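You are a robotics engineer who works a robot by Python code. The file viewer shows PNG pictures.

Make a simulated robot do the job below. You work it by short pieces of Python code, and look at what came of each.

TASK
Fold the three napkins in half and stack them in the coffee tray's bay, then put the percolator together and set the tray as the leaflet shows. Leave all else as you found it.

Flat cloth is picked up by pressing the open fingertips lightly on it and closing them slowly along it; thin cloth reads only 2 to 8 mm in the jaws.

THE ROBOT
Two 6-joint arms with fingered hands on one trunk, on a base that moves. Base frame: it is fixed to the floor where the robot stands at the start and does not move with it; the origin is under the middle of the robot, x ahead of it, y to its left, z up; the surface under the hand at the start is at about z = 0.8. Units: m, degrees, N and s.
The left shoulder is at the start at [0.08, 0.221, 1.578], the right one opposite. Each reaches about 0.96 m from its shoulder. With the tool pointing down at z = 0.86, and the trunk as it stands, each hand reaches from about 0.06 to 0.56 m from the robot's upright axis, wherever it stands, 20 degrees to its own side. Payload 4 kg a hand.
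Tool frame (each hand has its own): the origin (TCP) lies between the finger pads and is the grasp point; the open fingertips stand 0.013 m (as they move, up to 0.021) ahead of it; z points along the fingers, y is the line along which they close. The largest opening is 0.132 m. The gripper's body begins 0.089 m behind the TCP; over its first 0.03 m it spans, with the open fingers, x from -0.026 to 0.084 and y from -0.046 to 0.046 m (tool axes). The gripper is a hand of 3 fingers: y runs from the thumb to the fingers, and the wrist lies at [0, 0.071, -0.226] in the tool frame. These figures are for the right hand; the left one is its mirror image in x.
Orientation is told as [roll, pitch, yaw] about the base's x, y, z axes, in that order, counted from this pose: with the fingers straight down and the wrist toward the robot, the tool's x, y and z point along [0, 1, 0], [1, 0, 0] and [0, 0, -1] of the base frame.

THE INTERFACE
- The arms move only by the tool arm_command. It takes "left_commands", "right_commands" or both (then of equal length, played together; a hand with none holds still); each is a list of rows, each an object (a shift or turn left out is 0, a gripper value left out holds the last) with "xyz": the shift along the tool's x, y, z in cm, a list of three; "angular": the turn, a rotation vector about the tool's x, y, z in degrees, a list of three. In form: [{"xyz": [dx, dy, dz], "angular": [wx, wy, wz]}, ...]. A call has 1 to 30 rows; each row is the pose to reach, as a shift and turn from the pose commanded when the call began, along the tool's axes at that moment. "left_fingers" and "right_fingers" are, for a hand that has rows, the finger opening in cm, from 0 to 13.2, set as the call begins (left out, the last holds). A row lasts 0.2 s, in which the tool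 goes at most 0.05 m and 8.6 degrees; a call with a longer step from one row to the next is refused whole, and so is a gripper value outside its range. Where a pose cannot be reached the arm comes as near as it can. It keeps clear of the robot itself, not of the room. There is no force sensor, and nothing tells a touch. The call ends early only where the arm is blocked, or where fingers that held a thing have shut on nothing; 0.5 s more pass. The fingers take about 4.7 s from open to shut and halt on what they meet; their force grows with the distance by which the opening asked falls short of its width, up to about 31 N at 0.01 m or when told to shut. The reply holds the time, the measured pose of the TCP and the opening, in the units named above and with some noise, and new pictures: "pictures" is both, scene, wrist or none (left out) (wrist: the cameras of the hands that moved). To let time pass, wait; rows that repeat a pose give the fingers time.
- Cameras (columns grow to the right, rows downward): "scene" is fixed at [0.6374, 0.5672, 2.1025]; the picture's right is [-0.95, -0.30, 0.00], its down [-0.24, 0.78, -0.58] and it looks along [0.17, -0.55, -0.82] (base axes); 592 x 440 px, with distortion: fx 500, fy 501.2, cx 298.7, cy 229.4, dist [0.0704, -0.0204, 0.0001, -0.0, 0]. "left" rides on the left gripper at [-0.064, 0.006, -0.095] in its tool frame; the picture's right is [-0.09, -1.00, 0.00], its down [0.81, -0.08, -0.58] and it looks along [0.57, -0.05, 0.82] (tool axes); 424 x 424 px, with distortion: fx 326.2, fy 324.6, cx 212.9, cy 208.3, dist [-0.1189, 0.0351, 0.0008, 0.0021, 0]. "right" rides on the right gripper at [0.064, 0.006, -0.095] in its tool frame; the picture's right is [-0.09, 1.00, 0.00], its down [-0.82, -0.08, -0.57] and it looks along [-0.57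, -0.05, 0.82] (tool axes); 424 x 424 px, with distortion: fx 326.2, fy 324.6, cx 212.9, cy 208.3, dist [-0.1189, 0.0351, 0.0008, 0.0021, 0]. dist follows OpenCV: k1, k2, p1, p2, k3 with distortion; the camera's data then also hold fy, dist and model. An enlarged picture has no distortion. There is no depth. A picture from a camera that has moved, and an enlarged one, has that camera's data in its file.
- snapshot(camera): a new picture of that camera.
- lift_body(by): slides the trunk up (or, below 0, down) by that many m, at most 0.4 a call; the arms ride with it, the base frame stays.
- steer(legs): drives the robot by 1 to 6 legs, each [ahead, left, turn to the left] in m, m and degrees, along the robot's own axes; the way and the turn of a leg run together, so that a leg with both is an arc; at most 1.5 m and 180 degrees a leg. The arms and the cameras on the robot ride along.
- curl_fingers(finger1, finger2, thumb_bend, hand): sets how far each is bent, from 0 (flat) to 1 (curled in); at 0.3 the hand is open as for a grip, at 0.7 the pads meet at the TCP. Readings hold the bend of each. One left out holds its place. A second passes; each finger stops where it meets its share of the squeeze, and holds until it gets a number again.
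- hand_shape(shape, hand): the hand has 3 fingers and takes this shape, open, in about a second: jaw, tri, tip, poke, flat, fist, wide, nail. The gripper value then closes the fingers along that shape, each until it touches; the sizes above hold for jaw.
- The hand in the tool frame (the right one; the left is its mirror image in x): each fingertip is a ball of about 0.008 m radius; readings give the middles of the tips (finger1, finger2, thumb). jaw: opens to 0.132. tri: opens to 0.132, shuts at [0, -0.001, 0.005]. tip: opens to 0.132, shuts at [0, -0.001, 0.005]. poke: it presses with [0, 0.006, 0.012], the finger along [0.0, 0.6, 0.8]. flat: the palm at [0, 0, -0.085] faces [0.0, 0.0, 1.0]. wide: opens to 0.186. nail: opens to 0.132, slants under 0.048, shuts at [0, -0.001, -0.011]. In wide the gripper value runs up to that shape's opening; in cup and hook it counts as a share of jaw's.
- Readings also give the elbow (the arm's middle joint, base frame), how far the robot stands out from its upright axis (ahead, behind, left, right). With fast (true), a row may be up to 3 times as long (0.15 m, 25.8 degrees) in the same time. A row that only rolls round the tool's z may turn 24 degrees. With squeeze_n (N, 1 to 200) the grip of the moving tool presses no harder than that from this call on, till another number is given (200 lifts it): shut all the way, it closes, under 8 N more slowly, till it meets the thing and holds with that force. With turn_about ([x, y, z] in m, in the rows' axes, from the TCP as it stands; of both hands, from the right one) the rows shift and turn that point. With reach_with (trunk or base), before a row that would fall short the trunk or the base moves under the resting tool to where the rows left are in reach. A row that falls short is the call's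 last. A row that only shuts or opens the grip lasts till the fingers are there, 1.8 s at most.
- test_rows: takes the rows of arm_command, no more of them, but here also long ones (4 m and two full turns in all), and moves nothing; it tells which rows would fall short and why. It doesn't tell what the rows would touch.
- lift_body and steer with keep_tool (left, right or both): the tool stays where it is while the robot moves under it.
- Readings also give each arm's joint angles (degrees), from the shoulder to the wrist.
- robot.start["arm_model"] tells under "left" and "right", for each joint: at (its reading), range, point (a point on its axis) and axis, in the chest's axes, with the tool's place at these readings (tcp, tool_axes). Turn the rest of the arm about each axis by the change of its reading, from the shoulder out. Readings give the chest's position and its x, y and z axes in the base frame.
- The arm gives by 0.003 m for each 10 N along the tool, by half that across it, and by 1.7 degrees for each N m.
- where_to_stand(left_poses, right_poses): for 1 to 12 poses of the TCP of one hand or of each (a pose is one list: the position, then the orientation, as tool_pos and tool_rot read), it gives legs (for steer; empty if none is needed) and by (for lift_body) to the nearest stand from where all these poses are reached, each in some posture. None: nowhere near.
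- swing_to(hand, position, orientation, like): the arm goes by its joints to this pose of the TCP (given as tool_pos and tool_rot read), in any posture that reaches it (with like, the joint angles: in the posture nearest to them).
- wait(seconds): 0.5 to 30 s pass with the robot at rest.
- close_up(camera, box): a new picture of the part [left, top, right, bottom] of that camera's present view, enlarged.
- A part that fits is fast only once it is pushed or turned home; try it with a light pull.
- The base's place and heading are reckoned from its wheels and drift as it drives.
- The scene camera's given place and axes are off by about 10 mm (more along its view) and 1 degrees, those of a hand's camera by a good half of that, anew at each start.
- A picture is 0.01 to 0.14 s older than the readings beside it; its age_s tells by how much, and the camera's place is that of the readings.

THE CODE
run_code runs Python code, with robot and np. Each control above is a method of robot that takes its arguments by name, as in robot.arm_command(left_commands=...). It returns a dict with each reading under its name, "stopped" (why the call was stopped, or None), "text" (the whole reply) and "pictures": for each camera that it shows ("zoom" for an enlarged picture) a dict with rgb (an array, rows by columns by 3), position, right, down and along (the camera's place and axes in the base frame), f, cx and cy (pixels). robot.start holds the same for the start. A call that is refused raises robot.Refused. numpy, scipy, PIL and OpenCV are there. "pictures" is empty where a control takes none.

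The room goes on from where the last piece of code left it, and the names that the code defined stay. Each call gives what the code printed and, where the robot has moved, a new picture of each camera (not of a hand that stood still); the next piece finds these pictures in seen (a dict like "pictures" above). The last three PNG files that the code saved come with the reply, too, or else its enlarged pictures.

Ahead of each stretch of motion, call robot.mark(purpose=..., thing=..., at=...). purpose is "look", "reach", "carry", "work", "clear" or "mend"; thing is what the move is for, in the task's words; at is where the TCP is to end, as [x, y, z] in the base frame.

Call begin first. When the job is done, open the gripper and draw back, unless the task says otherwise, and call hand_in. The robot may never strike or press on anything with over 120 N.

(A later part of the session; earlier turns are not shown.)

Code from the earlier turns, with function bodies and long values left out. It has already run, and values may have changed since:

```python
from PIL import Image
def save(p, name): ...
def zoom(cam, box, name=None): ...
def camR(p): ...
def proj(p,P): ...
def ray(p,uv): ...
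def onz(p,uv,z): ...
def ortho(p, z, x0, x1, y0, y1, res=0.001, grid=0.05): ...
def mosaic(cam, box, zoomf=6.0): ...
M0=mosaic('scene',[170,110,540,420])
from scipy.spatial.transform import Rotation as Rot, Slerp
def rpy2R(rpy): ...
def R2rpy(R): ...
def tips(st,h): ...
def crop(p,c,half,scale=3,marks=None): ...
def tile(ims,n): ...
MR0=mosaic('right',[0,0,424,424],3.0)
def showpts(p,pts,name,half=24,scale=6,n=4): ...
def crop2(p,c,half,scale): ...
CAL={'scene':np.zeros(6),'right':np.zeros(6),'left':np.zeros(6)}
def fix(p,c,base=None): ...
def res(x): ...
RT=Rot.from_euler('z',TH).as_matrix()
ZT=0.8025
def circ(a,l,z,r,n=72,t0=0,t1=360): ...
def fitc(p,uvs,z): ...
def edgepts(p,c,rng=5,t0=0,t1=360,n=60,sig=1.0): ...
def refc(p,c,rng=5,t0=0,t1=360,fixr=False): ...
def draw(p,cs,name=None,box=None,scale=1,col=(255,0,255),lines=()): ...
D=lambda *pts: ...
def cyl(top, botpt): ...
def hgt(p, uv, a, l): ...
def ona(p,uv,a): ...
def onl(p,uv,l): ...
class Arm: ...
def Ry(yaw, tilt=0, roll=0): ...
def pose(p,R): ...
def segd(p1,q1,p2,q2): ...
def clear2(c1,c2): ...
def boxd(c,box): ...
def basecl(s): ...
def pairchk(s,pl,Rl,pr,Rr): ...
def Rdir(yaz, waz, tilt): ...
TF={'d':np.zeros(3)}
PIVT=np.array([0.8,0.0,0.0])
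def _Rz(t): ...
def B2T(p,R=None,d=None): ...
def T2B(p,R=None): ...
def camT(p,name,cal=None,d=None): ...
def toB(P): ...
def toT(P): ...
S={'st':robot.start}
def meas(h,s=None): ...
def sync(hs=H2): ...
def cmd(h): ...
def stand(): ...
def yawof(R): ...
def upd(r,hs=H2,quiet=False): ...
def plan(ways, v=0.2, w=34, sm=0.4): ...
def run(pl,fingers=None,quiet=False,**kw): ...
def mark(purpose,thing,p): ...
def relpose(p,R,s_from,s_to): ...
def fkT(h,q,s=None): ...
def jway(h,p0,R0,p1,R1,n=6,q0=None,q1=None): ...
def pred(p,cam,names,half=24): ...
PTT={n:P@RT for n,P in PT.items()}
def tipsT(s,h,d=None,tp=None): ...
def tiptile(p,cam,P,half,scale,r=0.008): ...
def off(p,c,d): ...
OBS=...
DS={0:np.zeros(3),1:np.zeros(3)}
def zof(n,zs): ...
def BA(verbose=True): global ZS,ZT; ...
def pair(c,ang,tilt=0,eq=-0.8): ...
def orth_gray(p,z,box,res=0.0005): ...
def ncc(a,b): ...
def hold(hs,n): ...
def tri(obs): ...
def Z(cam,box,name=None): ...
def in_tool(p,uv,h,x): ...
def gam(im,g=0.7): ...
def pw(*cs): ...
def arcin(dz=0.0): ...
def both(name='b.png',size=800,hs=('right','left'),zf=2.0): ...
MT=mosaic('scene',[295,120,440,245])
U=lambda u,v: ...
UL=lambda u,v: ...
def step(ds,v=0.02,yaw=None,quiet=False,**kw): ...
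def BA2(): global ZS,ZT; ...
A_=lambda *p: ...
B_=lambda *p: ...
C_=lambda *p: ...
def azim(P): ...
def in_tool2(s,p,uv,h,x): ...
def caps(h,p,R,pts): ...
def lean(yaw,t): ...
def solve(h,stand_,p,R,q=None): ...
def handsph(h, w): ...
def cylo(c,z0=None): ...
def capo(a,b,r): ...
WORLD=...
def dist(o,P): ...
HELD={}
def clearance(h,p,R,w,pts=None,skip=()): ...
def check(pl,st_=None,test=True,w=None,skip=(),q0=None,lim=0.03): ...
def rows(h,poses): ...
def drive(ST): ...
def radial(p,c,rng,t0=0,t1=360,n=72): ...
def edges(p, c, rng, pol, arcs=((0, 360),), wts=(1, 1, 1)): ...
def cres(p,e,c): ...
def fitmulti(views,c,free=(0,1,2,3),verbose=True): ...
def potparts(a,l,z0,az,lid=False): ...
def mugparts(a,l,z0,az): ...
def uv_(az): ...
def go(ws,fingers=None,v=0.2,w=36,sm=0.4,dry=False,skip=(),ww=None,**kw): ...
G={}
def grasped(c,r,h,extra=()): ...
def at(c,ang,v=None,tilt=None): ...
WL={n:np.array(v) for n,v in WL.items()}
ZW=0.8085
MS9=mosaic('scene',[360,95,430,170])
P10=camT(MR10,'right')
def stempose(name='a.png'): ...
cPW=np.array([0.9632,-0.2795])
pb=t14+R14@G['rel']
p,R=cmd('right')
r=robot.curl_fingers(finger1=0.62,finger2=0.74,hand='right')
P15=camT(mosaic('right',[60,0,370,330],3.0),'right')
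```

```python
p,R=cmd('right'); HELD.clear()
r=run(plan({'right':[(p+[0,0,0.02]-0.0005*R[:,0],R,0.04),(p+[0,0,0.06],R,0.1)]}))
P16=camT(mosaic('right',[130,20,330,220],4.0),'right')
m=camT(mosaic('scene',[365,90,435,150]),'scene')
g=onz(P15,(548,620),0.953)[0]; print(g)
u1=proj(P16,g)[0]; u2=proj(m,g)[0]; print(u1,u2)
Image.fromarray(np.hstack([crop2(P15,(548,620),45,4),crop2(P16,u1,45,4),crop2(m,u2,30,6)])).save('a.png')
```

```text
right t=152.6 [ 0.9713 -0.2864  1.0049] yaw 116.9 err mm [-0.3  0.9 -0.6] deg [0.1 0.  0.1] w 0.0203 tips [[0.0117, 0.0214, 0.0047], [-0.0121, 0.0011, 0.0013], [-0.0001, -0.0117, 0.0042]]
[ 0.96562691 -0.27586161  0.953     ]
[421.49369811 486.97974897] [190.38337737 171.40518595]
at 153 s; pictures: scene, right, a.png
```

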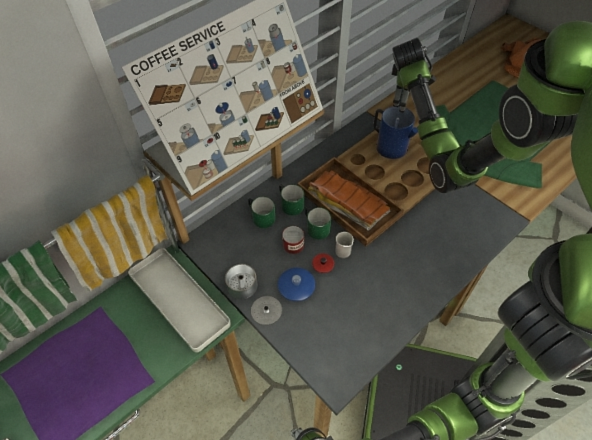

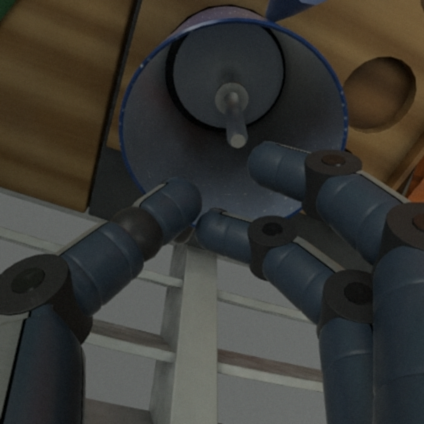

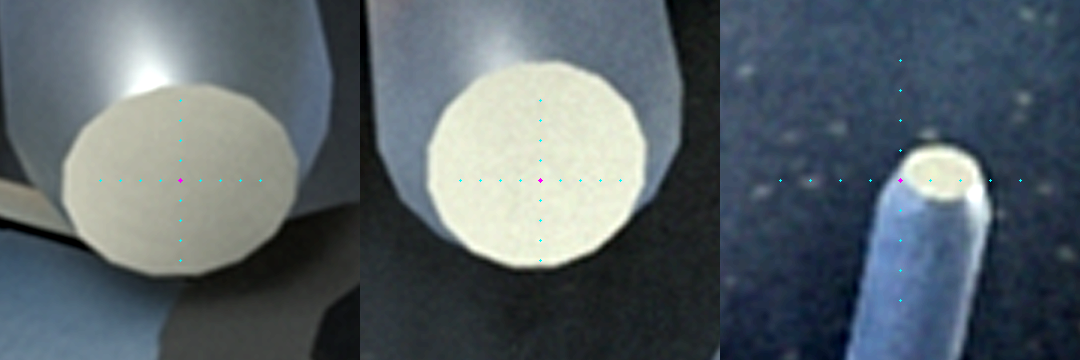

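```python
o16=u1+(-0.8,-3.8); oS=u2+(6.7,-1.2)
print(tri([(P15,(548,620)),(P16,o16)]),tri([(P15,(548,620)),(P16,o16),(m,oS)]))
def raw(P,cam):
    # undo camT so that the picture can be recalibrated
    q=dict(P); d=np.zeros(3) if cam=='scene' else TF['d']; Q=_Rz(d[2]); R2=(RT@Q.T@camR(P).T).T
    pos=RT@(Q.T@(P['position']-PIVT-[d[0],d[1],0])+PIVT); c=CAL[cam]; R=Rot.from_rotvec(c[3:6]).as_matrix().T@R2
    q['position']=pos-c[:3]@R; q['right'],q['down'],q['along']=R; return q
R15,R16,RS16,R10=raw(P15,'right'),raw(P16,'right'),raw(m,'scene'),raw(P10,'right')
OBS.append(('right',2,R15,{'stemW':(548,620)},4.0)); OBS.append(('right',2,R16,{'stemW':tuple(o16)},4.0)); OBS.append(('scene',2,RS16,{'stemW':tuple(oS)},1.0))
OBS.append(('right',2,R10,{'stemTop':tuple(np.array([468,624])/1.3+[250,0]),'baskTube':tuple(np.array([551,838])/1.3+[250,0]),'collar':tuple(np.array([472,445])/1.3+[250,0])},2.5))
PTT['stemW']=g.copy()
s=BA2(); print({n:PTT[n].round(4) for n in('stemW','stemTop','baskTube')})
P15,P16,m=camT(R15,'right'),camT(R16,'right'),camT(RS16,'scene'); MS=camT(M0,'scene')
print(tri([(P15,(548,620)),(P16,o16)]),tri([(P15,(548,620)),(P16,o16),(m,oS)]))
Image.fromarray(np.zeros((8,8,3),np.uint8)).save('a.png')
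```

```text
(array([ 0.9645, -0.2766,  0.9548]), [0.0, 0.0]) (array([ 0.9635, -0.277 ,  0.9557]), [0.4, 0.7, 1.1])
cost 20.3 max res 2.9 n 205
z [0.8006 0.8338 0.8183 0.0035] [0.0006 0.0012 0.0022 0.0009]
scene [ 0.0026 -0.0005  0.0084  0.0081  0.0028  0.0044]
right [ 0.0005 -0.0006  0.0007 -0.0059  0.002   0.006 ]
left [ 0.0011 -0.001  -0.0013  0.0087  0.001   0.0043]
stand 1 [ 0.0058  0.0029 -0.0003] [0.0008 0.0008 0.0023]
stand 2 [ 0.0056  0.0021 -0.0028] [0.0007 0.001  0.0026]
{'stemW': array([ 0.9625, -0.2779,  0.9547]), 'stemTop': array([0.9062, 0.3369, 0.9414]), 'baskTube': array([0.9058, 0.4428, 0.8487])}
(array([ 0.9627, -0.2778,  0.9544]), [0.0, 0.0]) (array([ 0.9626, -0.2779,  0.9547]), [0.1, 0.0, 0.0])
at 153 s; pictures: a.png
```

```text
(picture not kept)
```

```python
cSW=PTT['stemW'].copy(); cB=PTT['baskTube'].copy()
mr_=camT(MR0,'right',d=DS[0]); MTT=camT(MT,'scene')
for n in WL:
    if n!='cream': WL[n]=fitmulti([(MTT,4,1),(mr_,6,1)],WL[n],verbose=False)
zD=np.mean([WL[n][2] for n in WL if n!='cream'])
for n in WL: c=WL[n].copy(); c[2]=zD; WL[n]=fitmulti([(MTT,4,1)],c,free=(0,1,3),verbose=False); print(n,WL[n].round(4))
cPW=fitmulti([(camT(MS9,'scene'),5,-1,((-150,30),),(1,1,0))],[*cPW,0.958,0.0511],free=(0,1))[:2]; WORLD['pot']=potparts(*cPW,ZW,0)
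WORLD['basket']=[('t',*cB[:2],0.044,ZT,0.849),('c',*cB[:2],0.009,ZT,0.849)]
Rg=Ry(175); pg=np.r_[cB[:2],0.8472]-0.002*Rg[:,1]
mark('reach','percolator basket',pg)
r=go([([0.92,-0.15,1.01],Ry(125)),([0.88,0.1,0.98],Ry(148)),([0.895,0.36,0.93],Ry(170)),(pg+[0,0,0.05],Rg,0.12),(pg+[0,0,0.028],Rg,0.06)],fingers=2.4)
P17=camT(mosaic('right',[100,40,330,270],4.0),'right')
Image.fromarray(gam(draw(P17,[[*cB,0.009],[*cB,0.0408]]))).save('a.png')
```

```text
pot [ 0.9632 -0.2807  0.8202  0.0545]
cream [ 1.0052 -0.1524  0.8202  0.0257]
sugar [ 0.9271 -0.1526  0.8202  0.0337]
m1 [ 0.8231 -0.1418  0.8202  0.0377]
m2 [ 0.8232 -0.2239  0.8202  0.0377]
m3 [ 0.8232 -0.306   0.8202  0.0376]
[ 0.9635 -0.2808  0.958   0.0511] pts [35] med res [0.24]
right rows 25 joint margin 19@10 ik 0.0000 dq 7 q [ -20.   37.   49.  -37.  -68. -112.] | near: basket 17mm@24
['every row is in reach']
right t=158.7 [0.9086 0.4433 0.8754] yaw 174.9 err mm [0.8 0.6 0.2] deg [ 0.2 -0.1  0.1] w 0.0245 tips [[0.0119, 0.0199, 0.0051], [-0.0117, 0.0197, 0.0045], [0.0008, -0.021, 0.0039]]
at 159 s; pictures: scene, right, a.png
```

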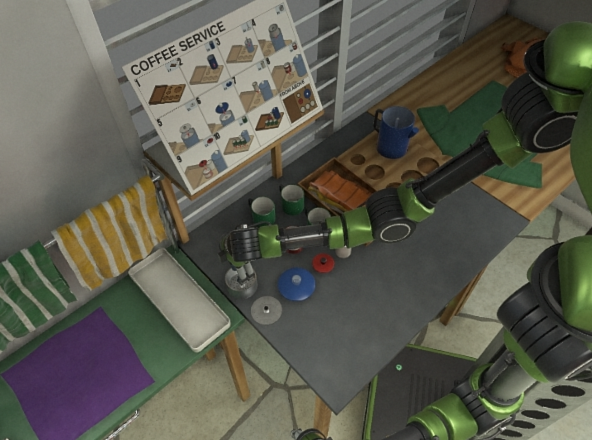

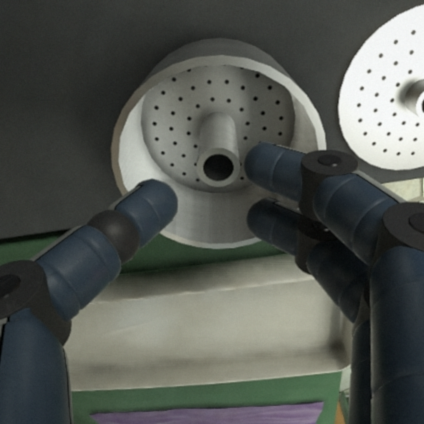

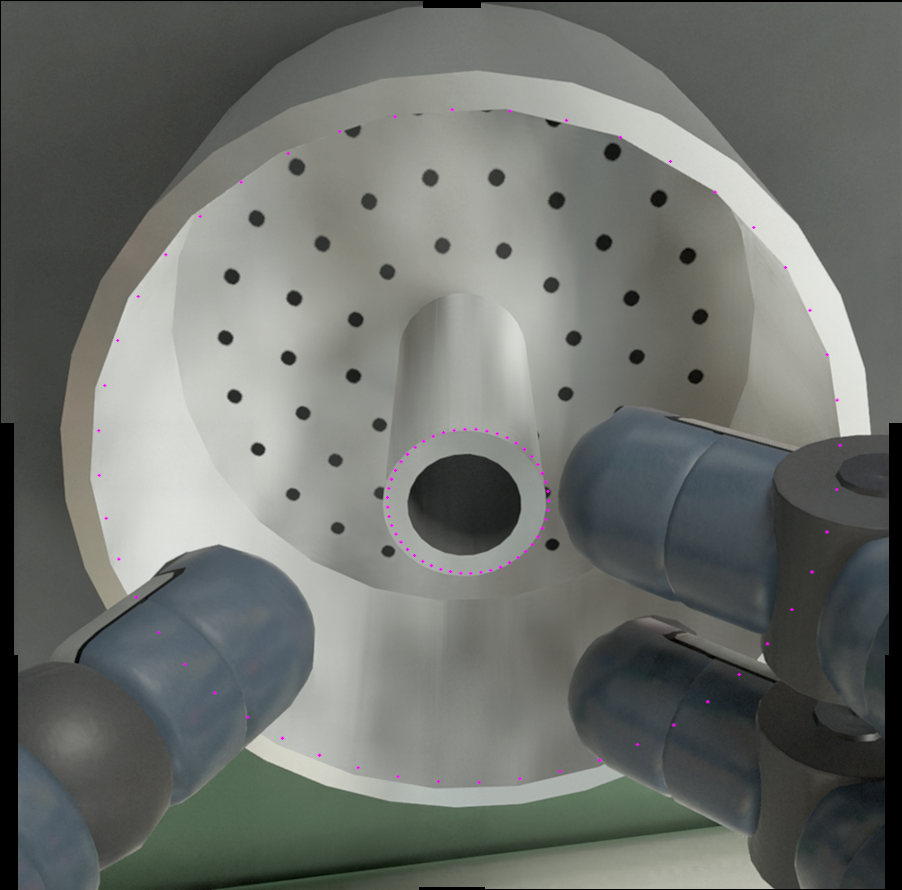

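```python
cB=fitmulti([(P17,6,1)],[*cB,0.0063],free=(0,1,3))[:3]
pg=np.r_[cB[:2],0.8468]-0.002*Rg[:,1]-[0.0005,0.0004,0]
r=go([(pg,Rg,0.04)])
r=run(hold(['right'],2),fingers=0.0,squeeze_n=14)
P18=camT(mosaic('right',[60,40,370,330],3.0),'right'); t18,R18=meas('right')
Image.fromarray(gam(draw(P18,[[*cB,0.009],[*cB,0.0408]]))).save('a.png')
```

```text
[0.9063 0.4431 0.8487 0.0063] pts [72] med res [0.04]
right rows 6 joint margin 40@5 ik 0.0000 dq 3 q [ -20.   38.   42.  -38.  -63. -108.] | near: basket 2mm@5
['every row is in reach']
right t=160.2 [0.9087 0.4433 0.8474] yaw 174.9 err mm [0.9 0.9 0.6] deg [ 0.2 -0.1  0.1] w 0.0245 tips [[0.0119, 0.0199, 0.0051], [-0.0117, 0.0197, 0.0045], [0.0008, -0.021, 0.0039]]
right t=161.9 [0.9087 0.4427 0.8474] yaw 174.9 err mm [0.9 0.2 0.6] deg [ 0.1 -0.1  0.1] w 0.0099 tips [[0.0118, 0.0127, 0.0049], [-0.0118, 0.0112, 0.0045], [-0.0001, -0.0127, 0.0031]]
at 162 s; pictures: scene, right, a.png
```

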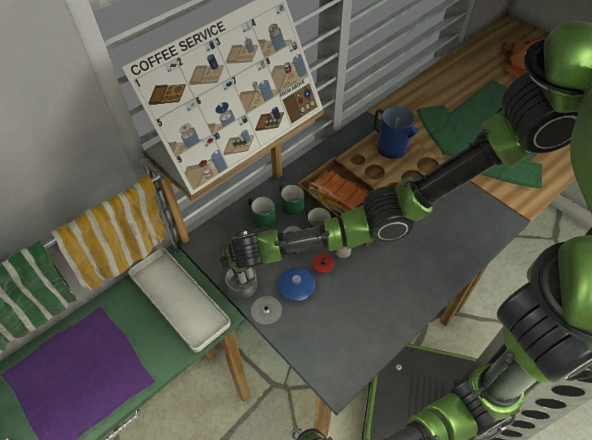

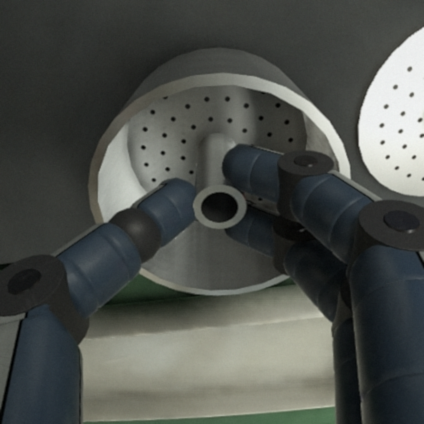

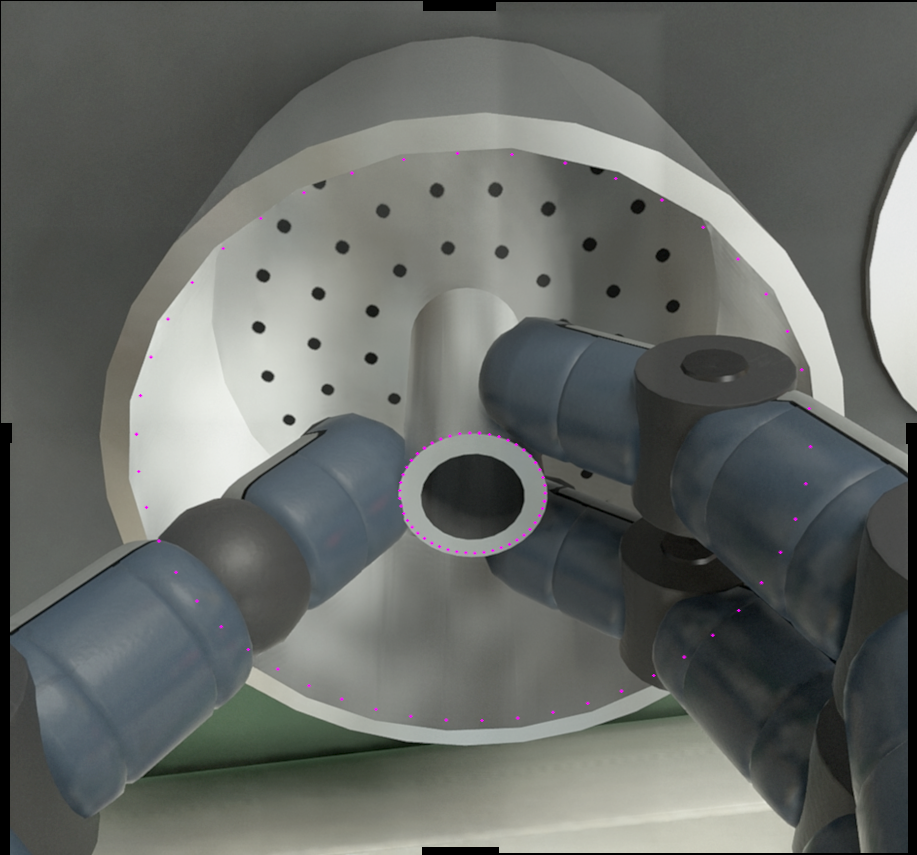

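```python
def grasped(c,r,h,extra=()):
    p,R=meas('right'); c=np.array(c,float); G.update(R=R.copy(),rel=R.T@(c-p))
    t=np.linspace(0,2*np.pi,16,endpoint=False); sp=[]
    for z in np.linspace(0.003,max(h-0.003,0.003),4): sp+=[[(r-0.003)*np.cos(x),(r-0.003)*np.sin(x),z,0.003] for x in t]
    sp=np.array(sp+list(extra)); sp[:,:3]=(sp[:,:3]+c-p)@R; HELD['right']=sp
grasped([*cB[:2],ZT],0.044,0.048); WORLD.pop('basket')
mark('carry','percolator basket',at([*cSW[:2],0.885],-58)[0])
r=go([at([cB[0]-0.002,cB[1]-0.003,ZT+0.03],0,0.07),at([0.89,0.37,0.895],-6,0.15),at([0.875,0.1,0.93],-27),at([0.92,-0.16,0.985],-50),at([*cSW[:2],0.985],-58,0.12),at([*cSW[:2],0.964],-58,0.04)],sm=0.6,ww=0.01)
P19=camT(mosaic('right',[60,40,370,330],3.0),'right'); t19,R19=meas('right'); pb=t19+R19@G['rel']; print(pb)
Image.fromarray(gam(draw(P19,[[*pb[:2],pb[2]+0.0481,0.009],[*pb[:2],pb[2]+0.0481,0.0408],[*cPW,0.958,0.0511]]))).save('a.png')
m=camT(mosaic('scene',[365,80,435,140]),'scene')
draw(m,[[*pb,0.044],[*pb[:2],pb[2]+0.0481,0.044],[*cPW,0.958,0.0511]],'b.png',scale=1.6);
```

```text
right rows 30 joint margin 19@18 ik 0.0000 dq 8 q [  57.   19.  100.  -25.  -87. -146.] | near: table 2mm@0, green 13mm@0, spread 21mm@0, pot 9mm@29
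['every row is in reach']
right t=169.1 [ 0.9642 -0.2795  1.0105] yaw 117.1 err mm [ 0.7  0.6 -0.3] deg [-0.  -0.1 -0.2] w 0.009 tips [[0.0118, 0.0127, 0.0049], [-0.0118, 0.01, 0.0044], [0.0003, -0.0124, 0.0033]]
[ 0.96327682 -0.27723948  0.96368449]
at 169 s; pictures: scene, right, a.png, b.png
```

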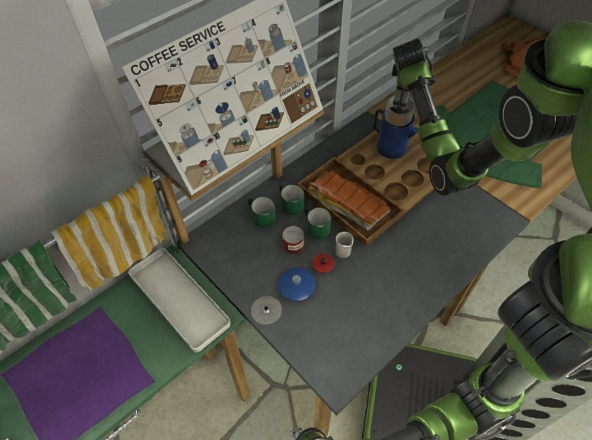

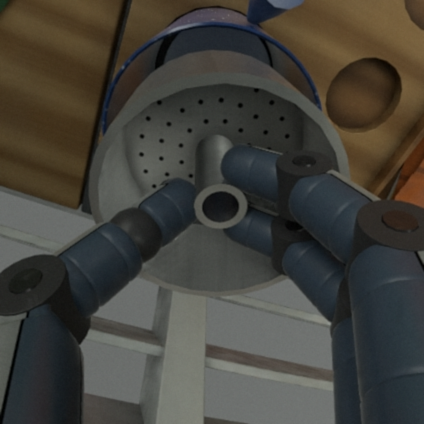

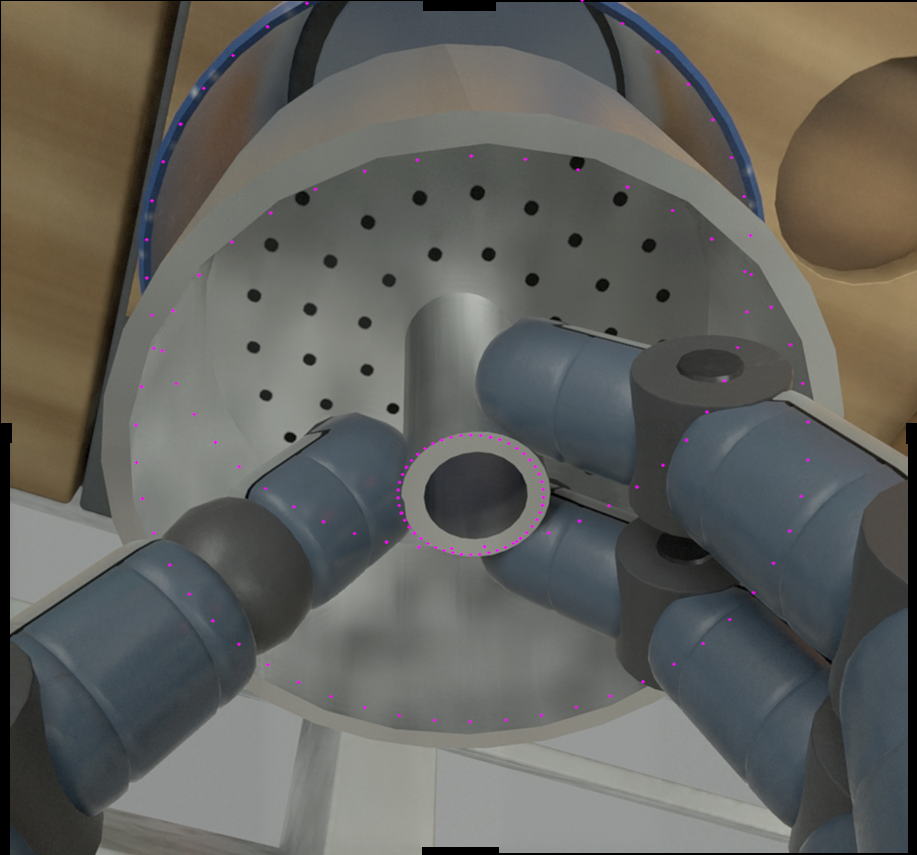

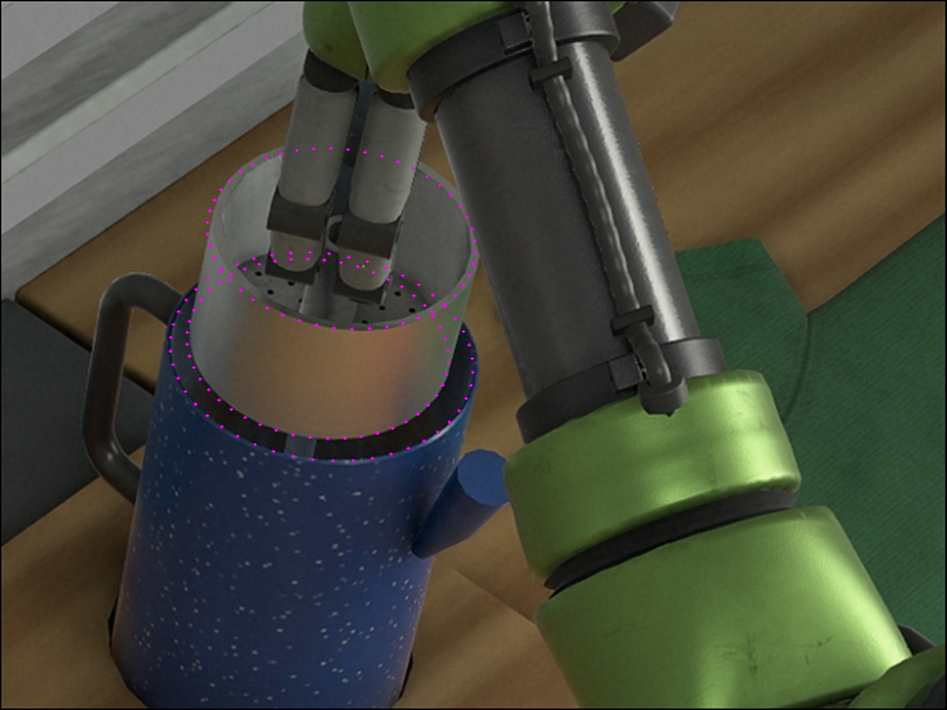

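```python
p,R=cmd('right'); p=p+[-0.0016,-0.0006,0]
r=run(plan({'right':[(p+[0,0,-0.004],R,0.015),(p+[0,0,-0.016],R,0.015),(p+[0,0,-0.026],R,0.025)]},sm=0.2))
P20=camT(mosaic('right',[60,40,370,330],3.0),'right'); t20,R20=meas('right'); pb=t20+R20@G['rel']; print(pb)
Image.fromarray(gam(draw(P20,[[*pb[:2],pb[2]+0.0481,0.009],[*pb[:2],pb[2]+0.0481,0.0408],[*cPW,0.958,0.0511]]))).save('a.png')
```

```text
right t=171.2 [ 0.9621 -0.2803  0.9846] yaw 117.1 err mm [ 0.2  0.5 -0.2] deg [-0.  -0.1 -0.2] w 0.0083 tips [[0.0118, 0.0127, 0.0049], [-0.0118, 0.01, 0.0044], [0.0005, -0.0114, 0.004]]
[ 0.96116287 -0.27796831  0.93778449]
at 171 s; pictures: scene, right, a.png
```

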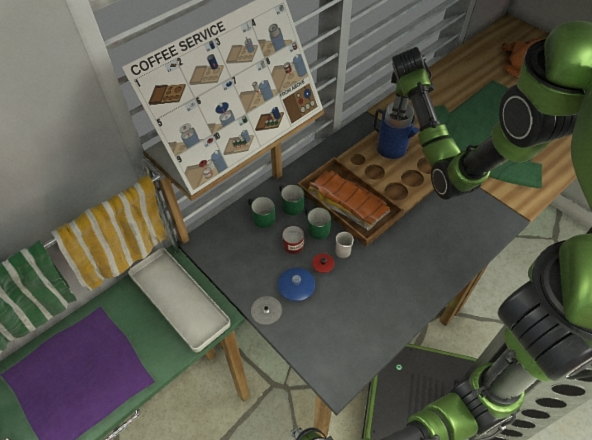

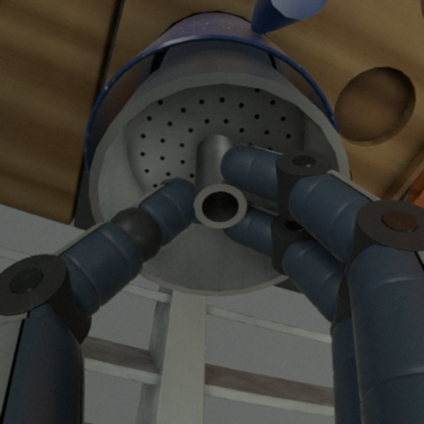

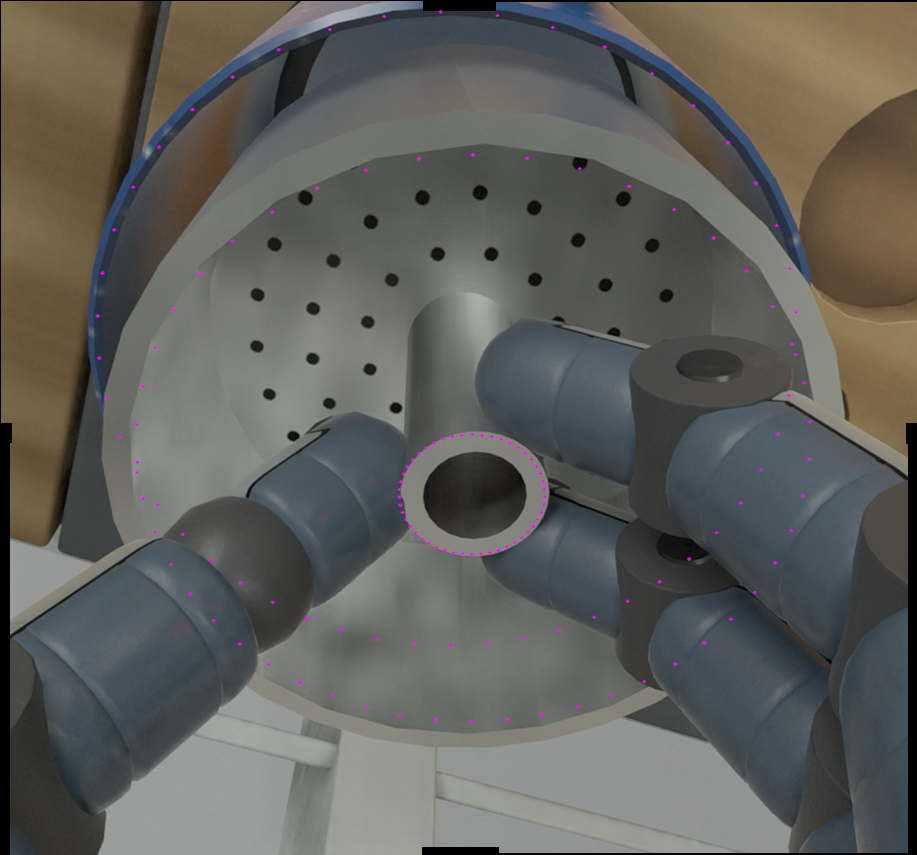

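```python
p,R=cmd('right')
r=run(plan({'right':[(p+[0.0006,0,-0.04],R,0.05),(p+[0.0008,0,-0.0525],R,0.02)]},sm=0.4))
P21=camT(mosaic('right',[0,0,424,424],2.0),'right'); t21,R21=meas('right'); pb=t21+R21@G['rel']; print(pb)
Image.fromarray(gam(draw(P21,[[*pb[:2],pb[2]+0.0481,0.009],[*cPW,0.958,0.0511]]))).save('a.png')
zs=Z('scene',[375,85,435,135],'b.png')
```

```text
right t=173.5 [ 0.9627 -0.2802  0.9327] yaw 117.1 err mm [0.  0.5 0.4] deg [-0.  -0.1 -0.2] w 0.0084 tips [[0.0118, 0.0127, 0.0049], [-0.0118, 0.01, 0.0044], [0.0005, -0.0114, 0.004]]
[ 0.96183291 -0.27793598  0.88588449]
at 174 s; pictures: scene, right, a.png, b.png
```

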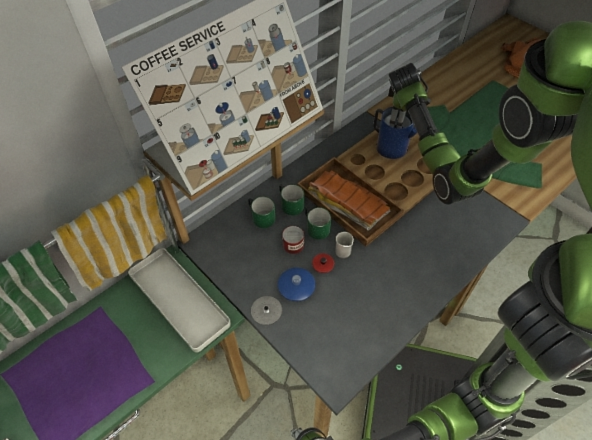

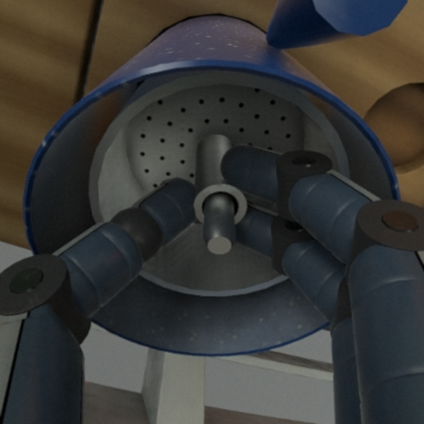

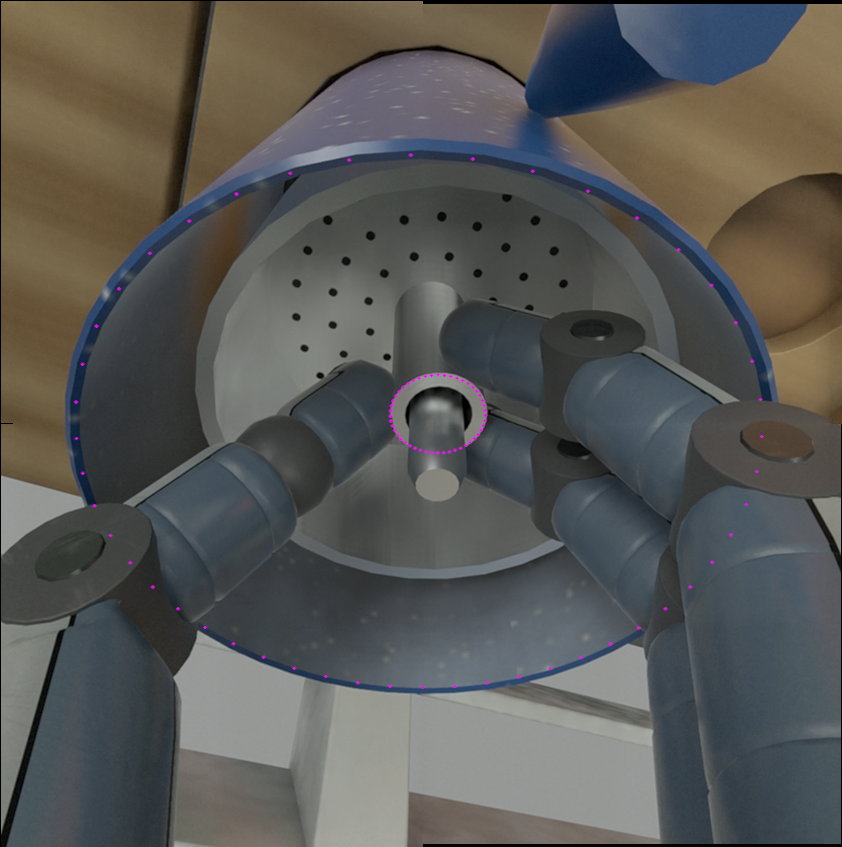

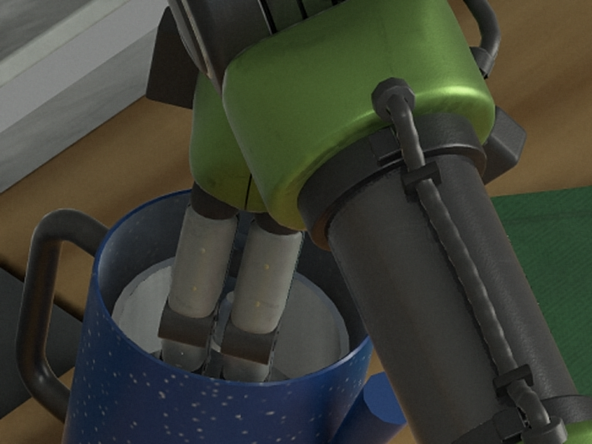

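```python
p,R=cmd('right'); HELD.clear()
mark('clear','percolator basket',p+[0,0,0.075])
r=run(plan({'right':[(p+[0,0,-0.0008],R,0.003)]},sm=0.2),fingers=1.75)
P22=camT(mosaic('right',[150,160,290,300],4.0),'right')
r=run(plan({'right':[(p+[0,0,0.025],R,0.05),(p+[0,0,0.075],R,0.1)]}))
P23=camT(mosaic('right',[110,20,330,240],4.0),'right'); m=camT(mosaic('scene',[365,90,435,150]),'scene')
u0=proj(P22,cSW)[0];u1=proj(P23,cSW)[0]; u2=proj(m,cSW)[0]; print(u0,u1,u2)
Image.fromarray(np.hstack([crop2(P22,u0,60,3),crop2(P23,u1,45,4),crop2(m,u2,30,6)])).save('a.png')
c=fitmulti([(P23,10,0),(m,5,0,((-130,10),))],[*cSW[:2],0.9325,0.041])
Image.fromarray(gam(draw(P23,[c,[*cPW,0.958,0.0511]]))).save('b.png')
```

```text
right t=175.0 [ 0.9626 -0.2806  0.9315] yaw 117.1 err mm [-0.1  0.1 -0. ] deg [-0.1 -0.1 -0.2] w 0.0164 tips [[0.012, 0.016, 0.0048], [-0.0119, 0.0141, 0.0039], [0.0001, -0.0162, 0.0037]]
right t=177.2 [ 0.9625 -0.2804  1.0068] yaw 117.1 err mm [-0.2  0.4 -0.5] deg [-0.  -0.1 -0.2] w 0.0169 tips [[0.0124, 0.0166, 0.0052], [-0.0124, 0.0153, 0.0047], [0.0005, -0.0171, 0.0038]]
[282.62586664 370.30394285] [421.02011189 499.41606131] [196.98606338 170.13541465]
[ 0.9606 -0.2791  0.935   0.0406] pts [71, 28] med res [0.42, 0.18]
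at 177 s; pictures: scene, right, a.png, b.png
```

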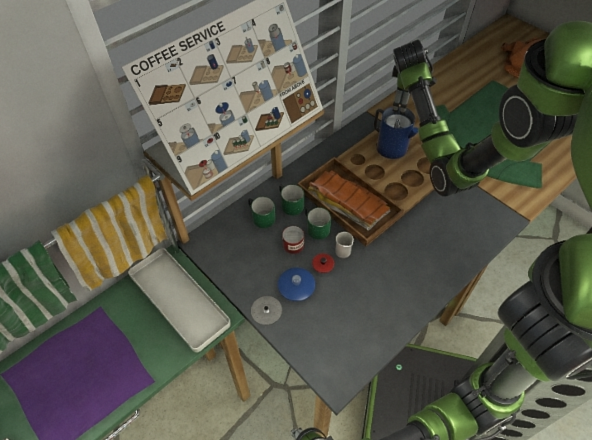

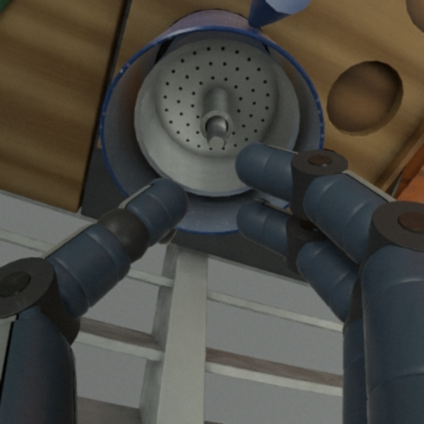

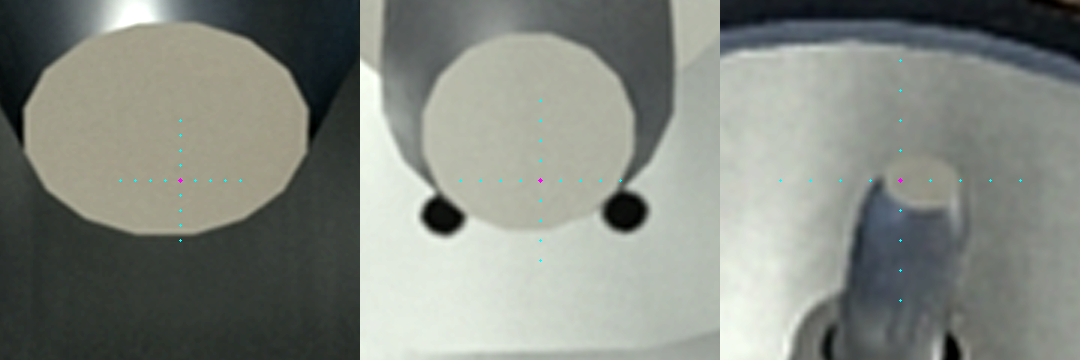

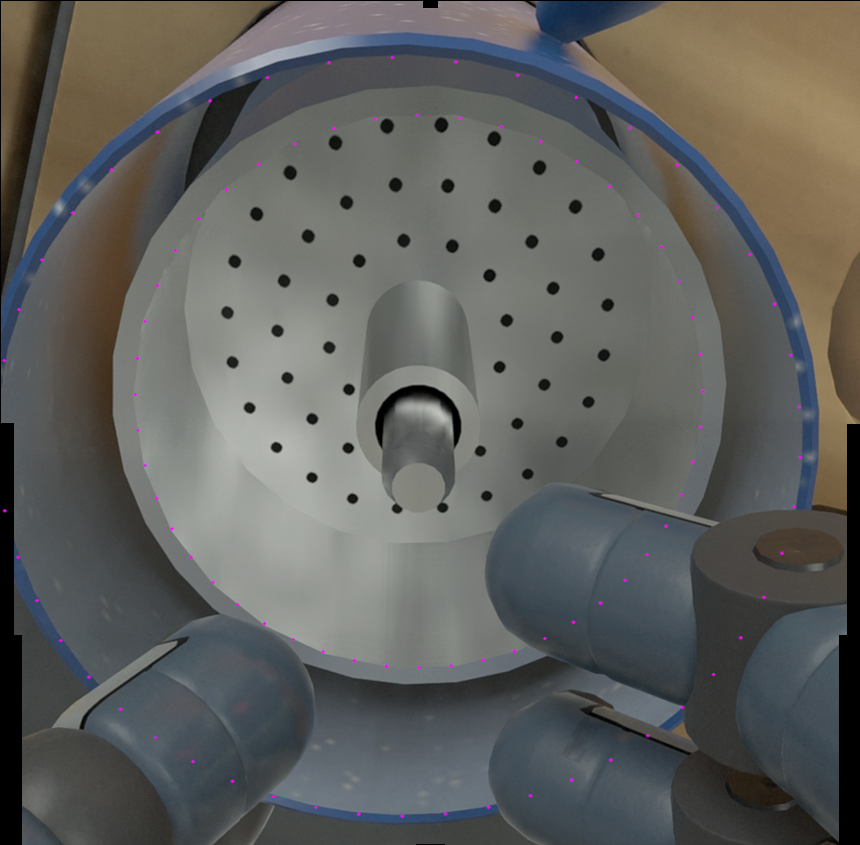

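```python
t_=tri([(P22,u0+(-4.5,-17.3)),(P23,u1+(-2.8,-12.3)),(m,u2+(3.7,0.3))]); print('stem',t_,tri([(P22,u0+(-4.5,-17.3)),(P23,u1+(-2.8,-12.3))])); cSW=t_[0]
print('tube',hgt(P23,(418.5,424),*cSW[:2]))
cD=fitc(MS,C_((461,1185),(705,967),(931,1172),(690,1394)),ZT+0.002); print(cD)
Rg=Ry(178); pg=np.r_[cD[:2],0.8162]-0.002*Rg[:,1]
WORLD['spread']=[('c',*cD[:2],0.044,ZT,0.8027),('c',*cD[:2],0.009,ZT,0.815)]
mark('reach','spreader plate',pg)
r=go([([0.90,-0.15,1.01],Ry(126)),([0.83,0.1,0.97],Ry(150)),([0.795,0.36,0.905],Ry(173)),(pg+[0,0,0.05],Rg,0.12),(pg+[0,0,0.028],Rg,0.06)],fingers=2.5)
P24=camT(mosaic('right',[100,40,330,270],4.0),'right')
Image.fromarray(gam(draw(P24,[cD,[*cD[:2],0.815,0.009]]))).save('a.png')
```

```text
stem (array([ 0.9609, -0.279 ,  0.955 ]), [0.1, 0.0, 0.0]) (array([ 0.961 , -0.2789,  0.9548]), [0.0, 0.0])
tube [ 0.9608 -0.2789  0.9324]
[0.79701386 0.44311229 0.80258411 0.04411379]
right rows 25 joint margin 19@11 ik 0.0000 dq 7 q [ -30.   25.   64.  -38.  -74. -108.] | near: spread 19mm@24
['every row is in reach']
right t=183.5 [0.7989 0.4434 0.8443] yaw 177.9 err mm [-0.2  0.4  0.1] deg [0.1 0.  0.1] w 0.0245 tips [[0.0116, 0.0203, 0.0055], [-0.012, 0.0207, 0.005], [-0.0004, -0.0214, 0.004]]
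at 184 s; pictures: scene, right, a.png
```

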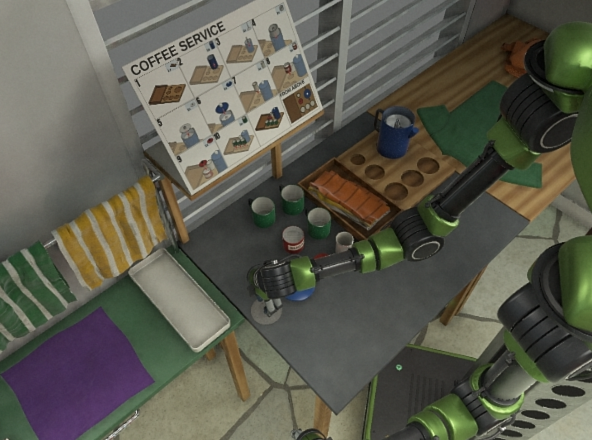

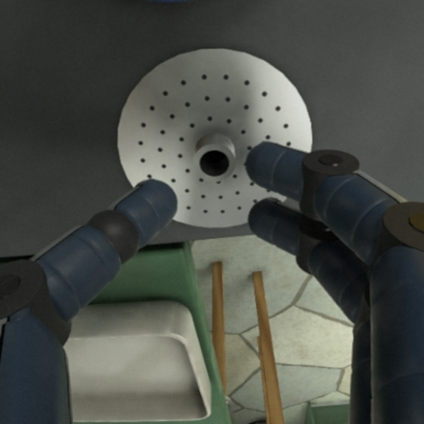

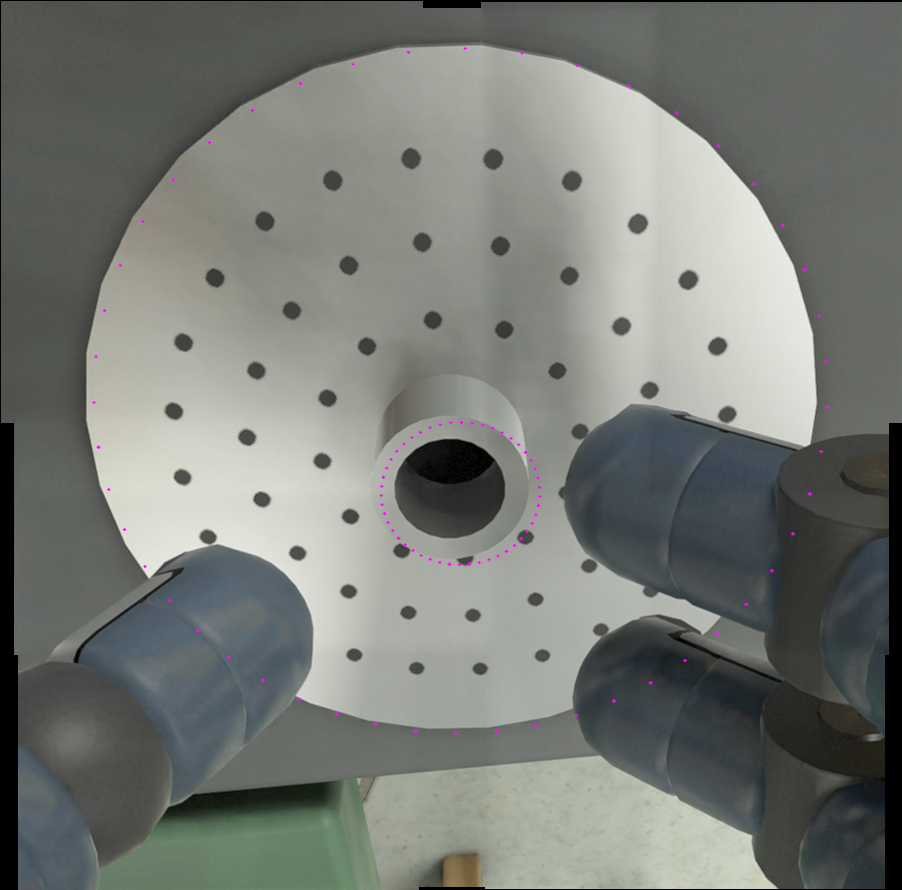

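```python
cD=fitmulti([(P24,14,-1,((140,400),))],[*cD[:2],0.8022,0.044],free=(0,1,3))
bo=fitmulti([(P24,6,1)],[*cD[:2],0.8145,0.0063],free=(0,1,3)); print(hgt(P24,proj(P24,bo[:3])[0],*cD[:2]))
pg=np.r_[cD[:2],0.8160]-0.0022*Rg[:,1]-[0,0.0004,0]
r=go([(pg+[0,0,0.008],Rg,0.05),(pg,Rg,0.02)],skip=('spread',))
r=run(hold(['right'],2),fingers=0.0,squeeze_n=10)
P25=camT(mosaic('right',[60,40,370,330],3.0),'right')
Image.fromarray(gam(draw(P25,[cD,[*cD[:2],0.8145,0.009]]))).save('a.png')
```

```text
[0.7981 0.4426 0.8022 0.044 ] pts [47] med res [0.53]
[0.7982 0.4425 0.8145 0.0062] pts [72] med res [0.21]
[0.7982 0.4426 0.8142]
right rows 7 joint margin 42@0 ik 0.0000 dq 2 q [ -29.   26.   58.  -39.  -69. -105.] | near: table 2mm@6
['every row is in reach']
right t=185.2 [0.8008 0.4425 0.8167] yaw 177.9 err mm [0.5 0.3 0.7] deg [0.1 0.  0.1] w 0.0245 tips [[0.0116, 0.0203, 0.0055], [-0.012, 0.0207, 0.005], [-0.0004, -0.0214, 0.004]]
right t=186.7 [0.8008 0.4424 0.8165] yaw 177.9 err mm [0.5 0.2 0.5] deg [0.1 0.  0.1] w 0.0099 tips [[0.0125, 0.0109, 0.0052], [-0.0119, 0.0121, 0.0044], [0.0004, -0.0123, 0.0028]]
at 187 s; pictures: scene, right, a.png
```

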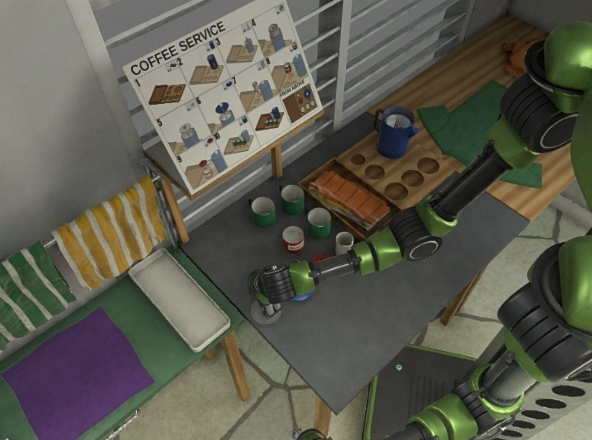

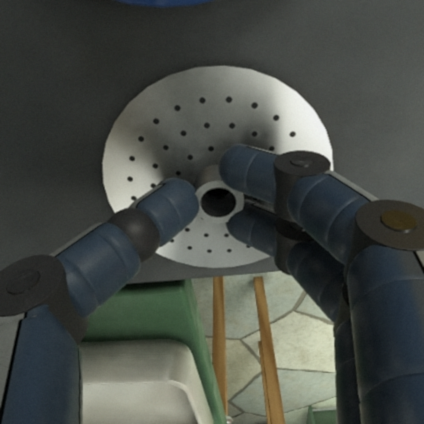

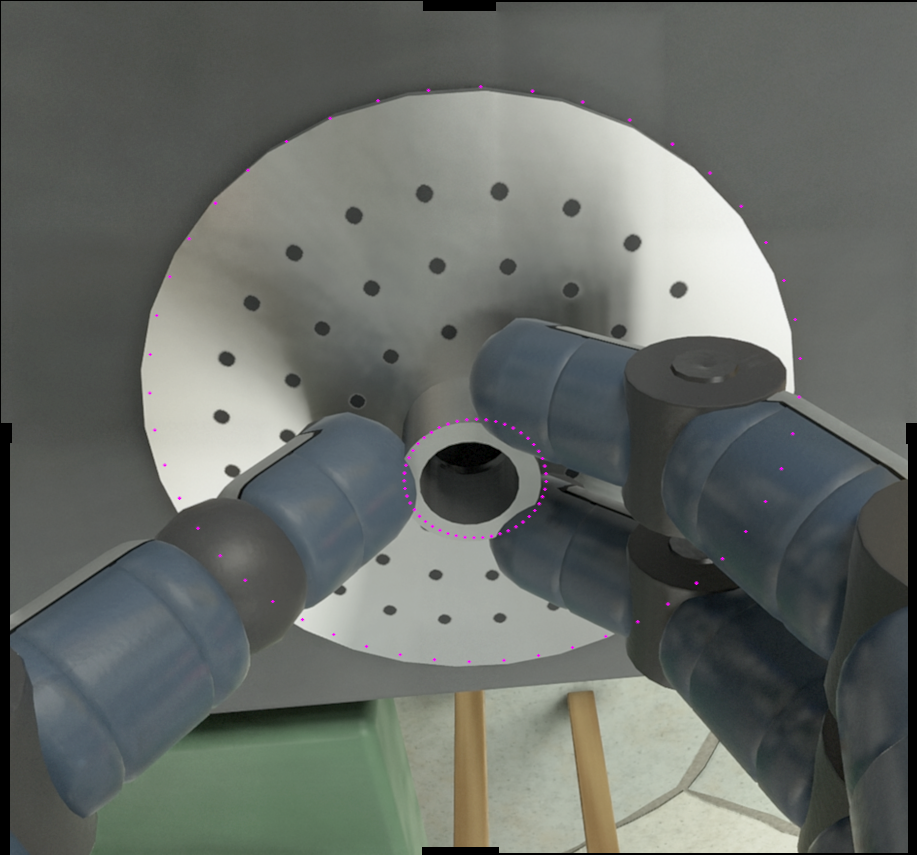

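```python
c=fitmulti([(P25,8,-1,((140,400),))],cD,free=(0,1))
grasped([*c[:2],0.8003],0.044,0.003); WORLD.pop('spread')
mark('carry','spreader plate',at([*cSW[:2],0.9325],-61)[0])
r=go([at([c[0],c[1]-0.002,0.835],0,0.05)],ww=0.01)
def inhand(name='a.png',box=[60,40,370,330]):
    P=camT(mosaic('right',box,3.0),'right'); t,R=meas('right'); return P,t+R@G['rel']
P26,pb=inhand()
Image.fromarray(gam(draw(P26,[[*pb[:2],pb[2]+0.002,0.044],[*pb[:2],pb[2]+0.014,0.0062]]))).save('a.png')
```

```text
[0.799  0.443  0.8022 0.044 ] pts [47] med res [0.83]
right rows 6 joint margin 40@5 ik 0.0000 dq 2 q [ -29.   24.   66.  -37.  -75. -109.] | near: table 1mm@0, green 13mm@0, lid 17mm@2
['every row is in reach']
right t=188.3 [0.8013 0.441  0.8507] yaw 177.9 err mm [ 0.4  0.6 -0.5] deg [ 0.  -0.1  0. ] w 0.0092 tips [[0.0125, 0.0109, 0.0052], [-0.0119, 0.0121, 0.0044], [0.0004, -0.0123, 0.0028]]
at 188 s; pictures: scene, right, a.png
```

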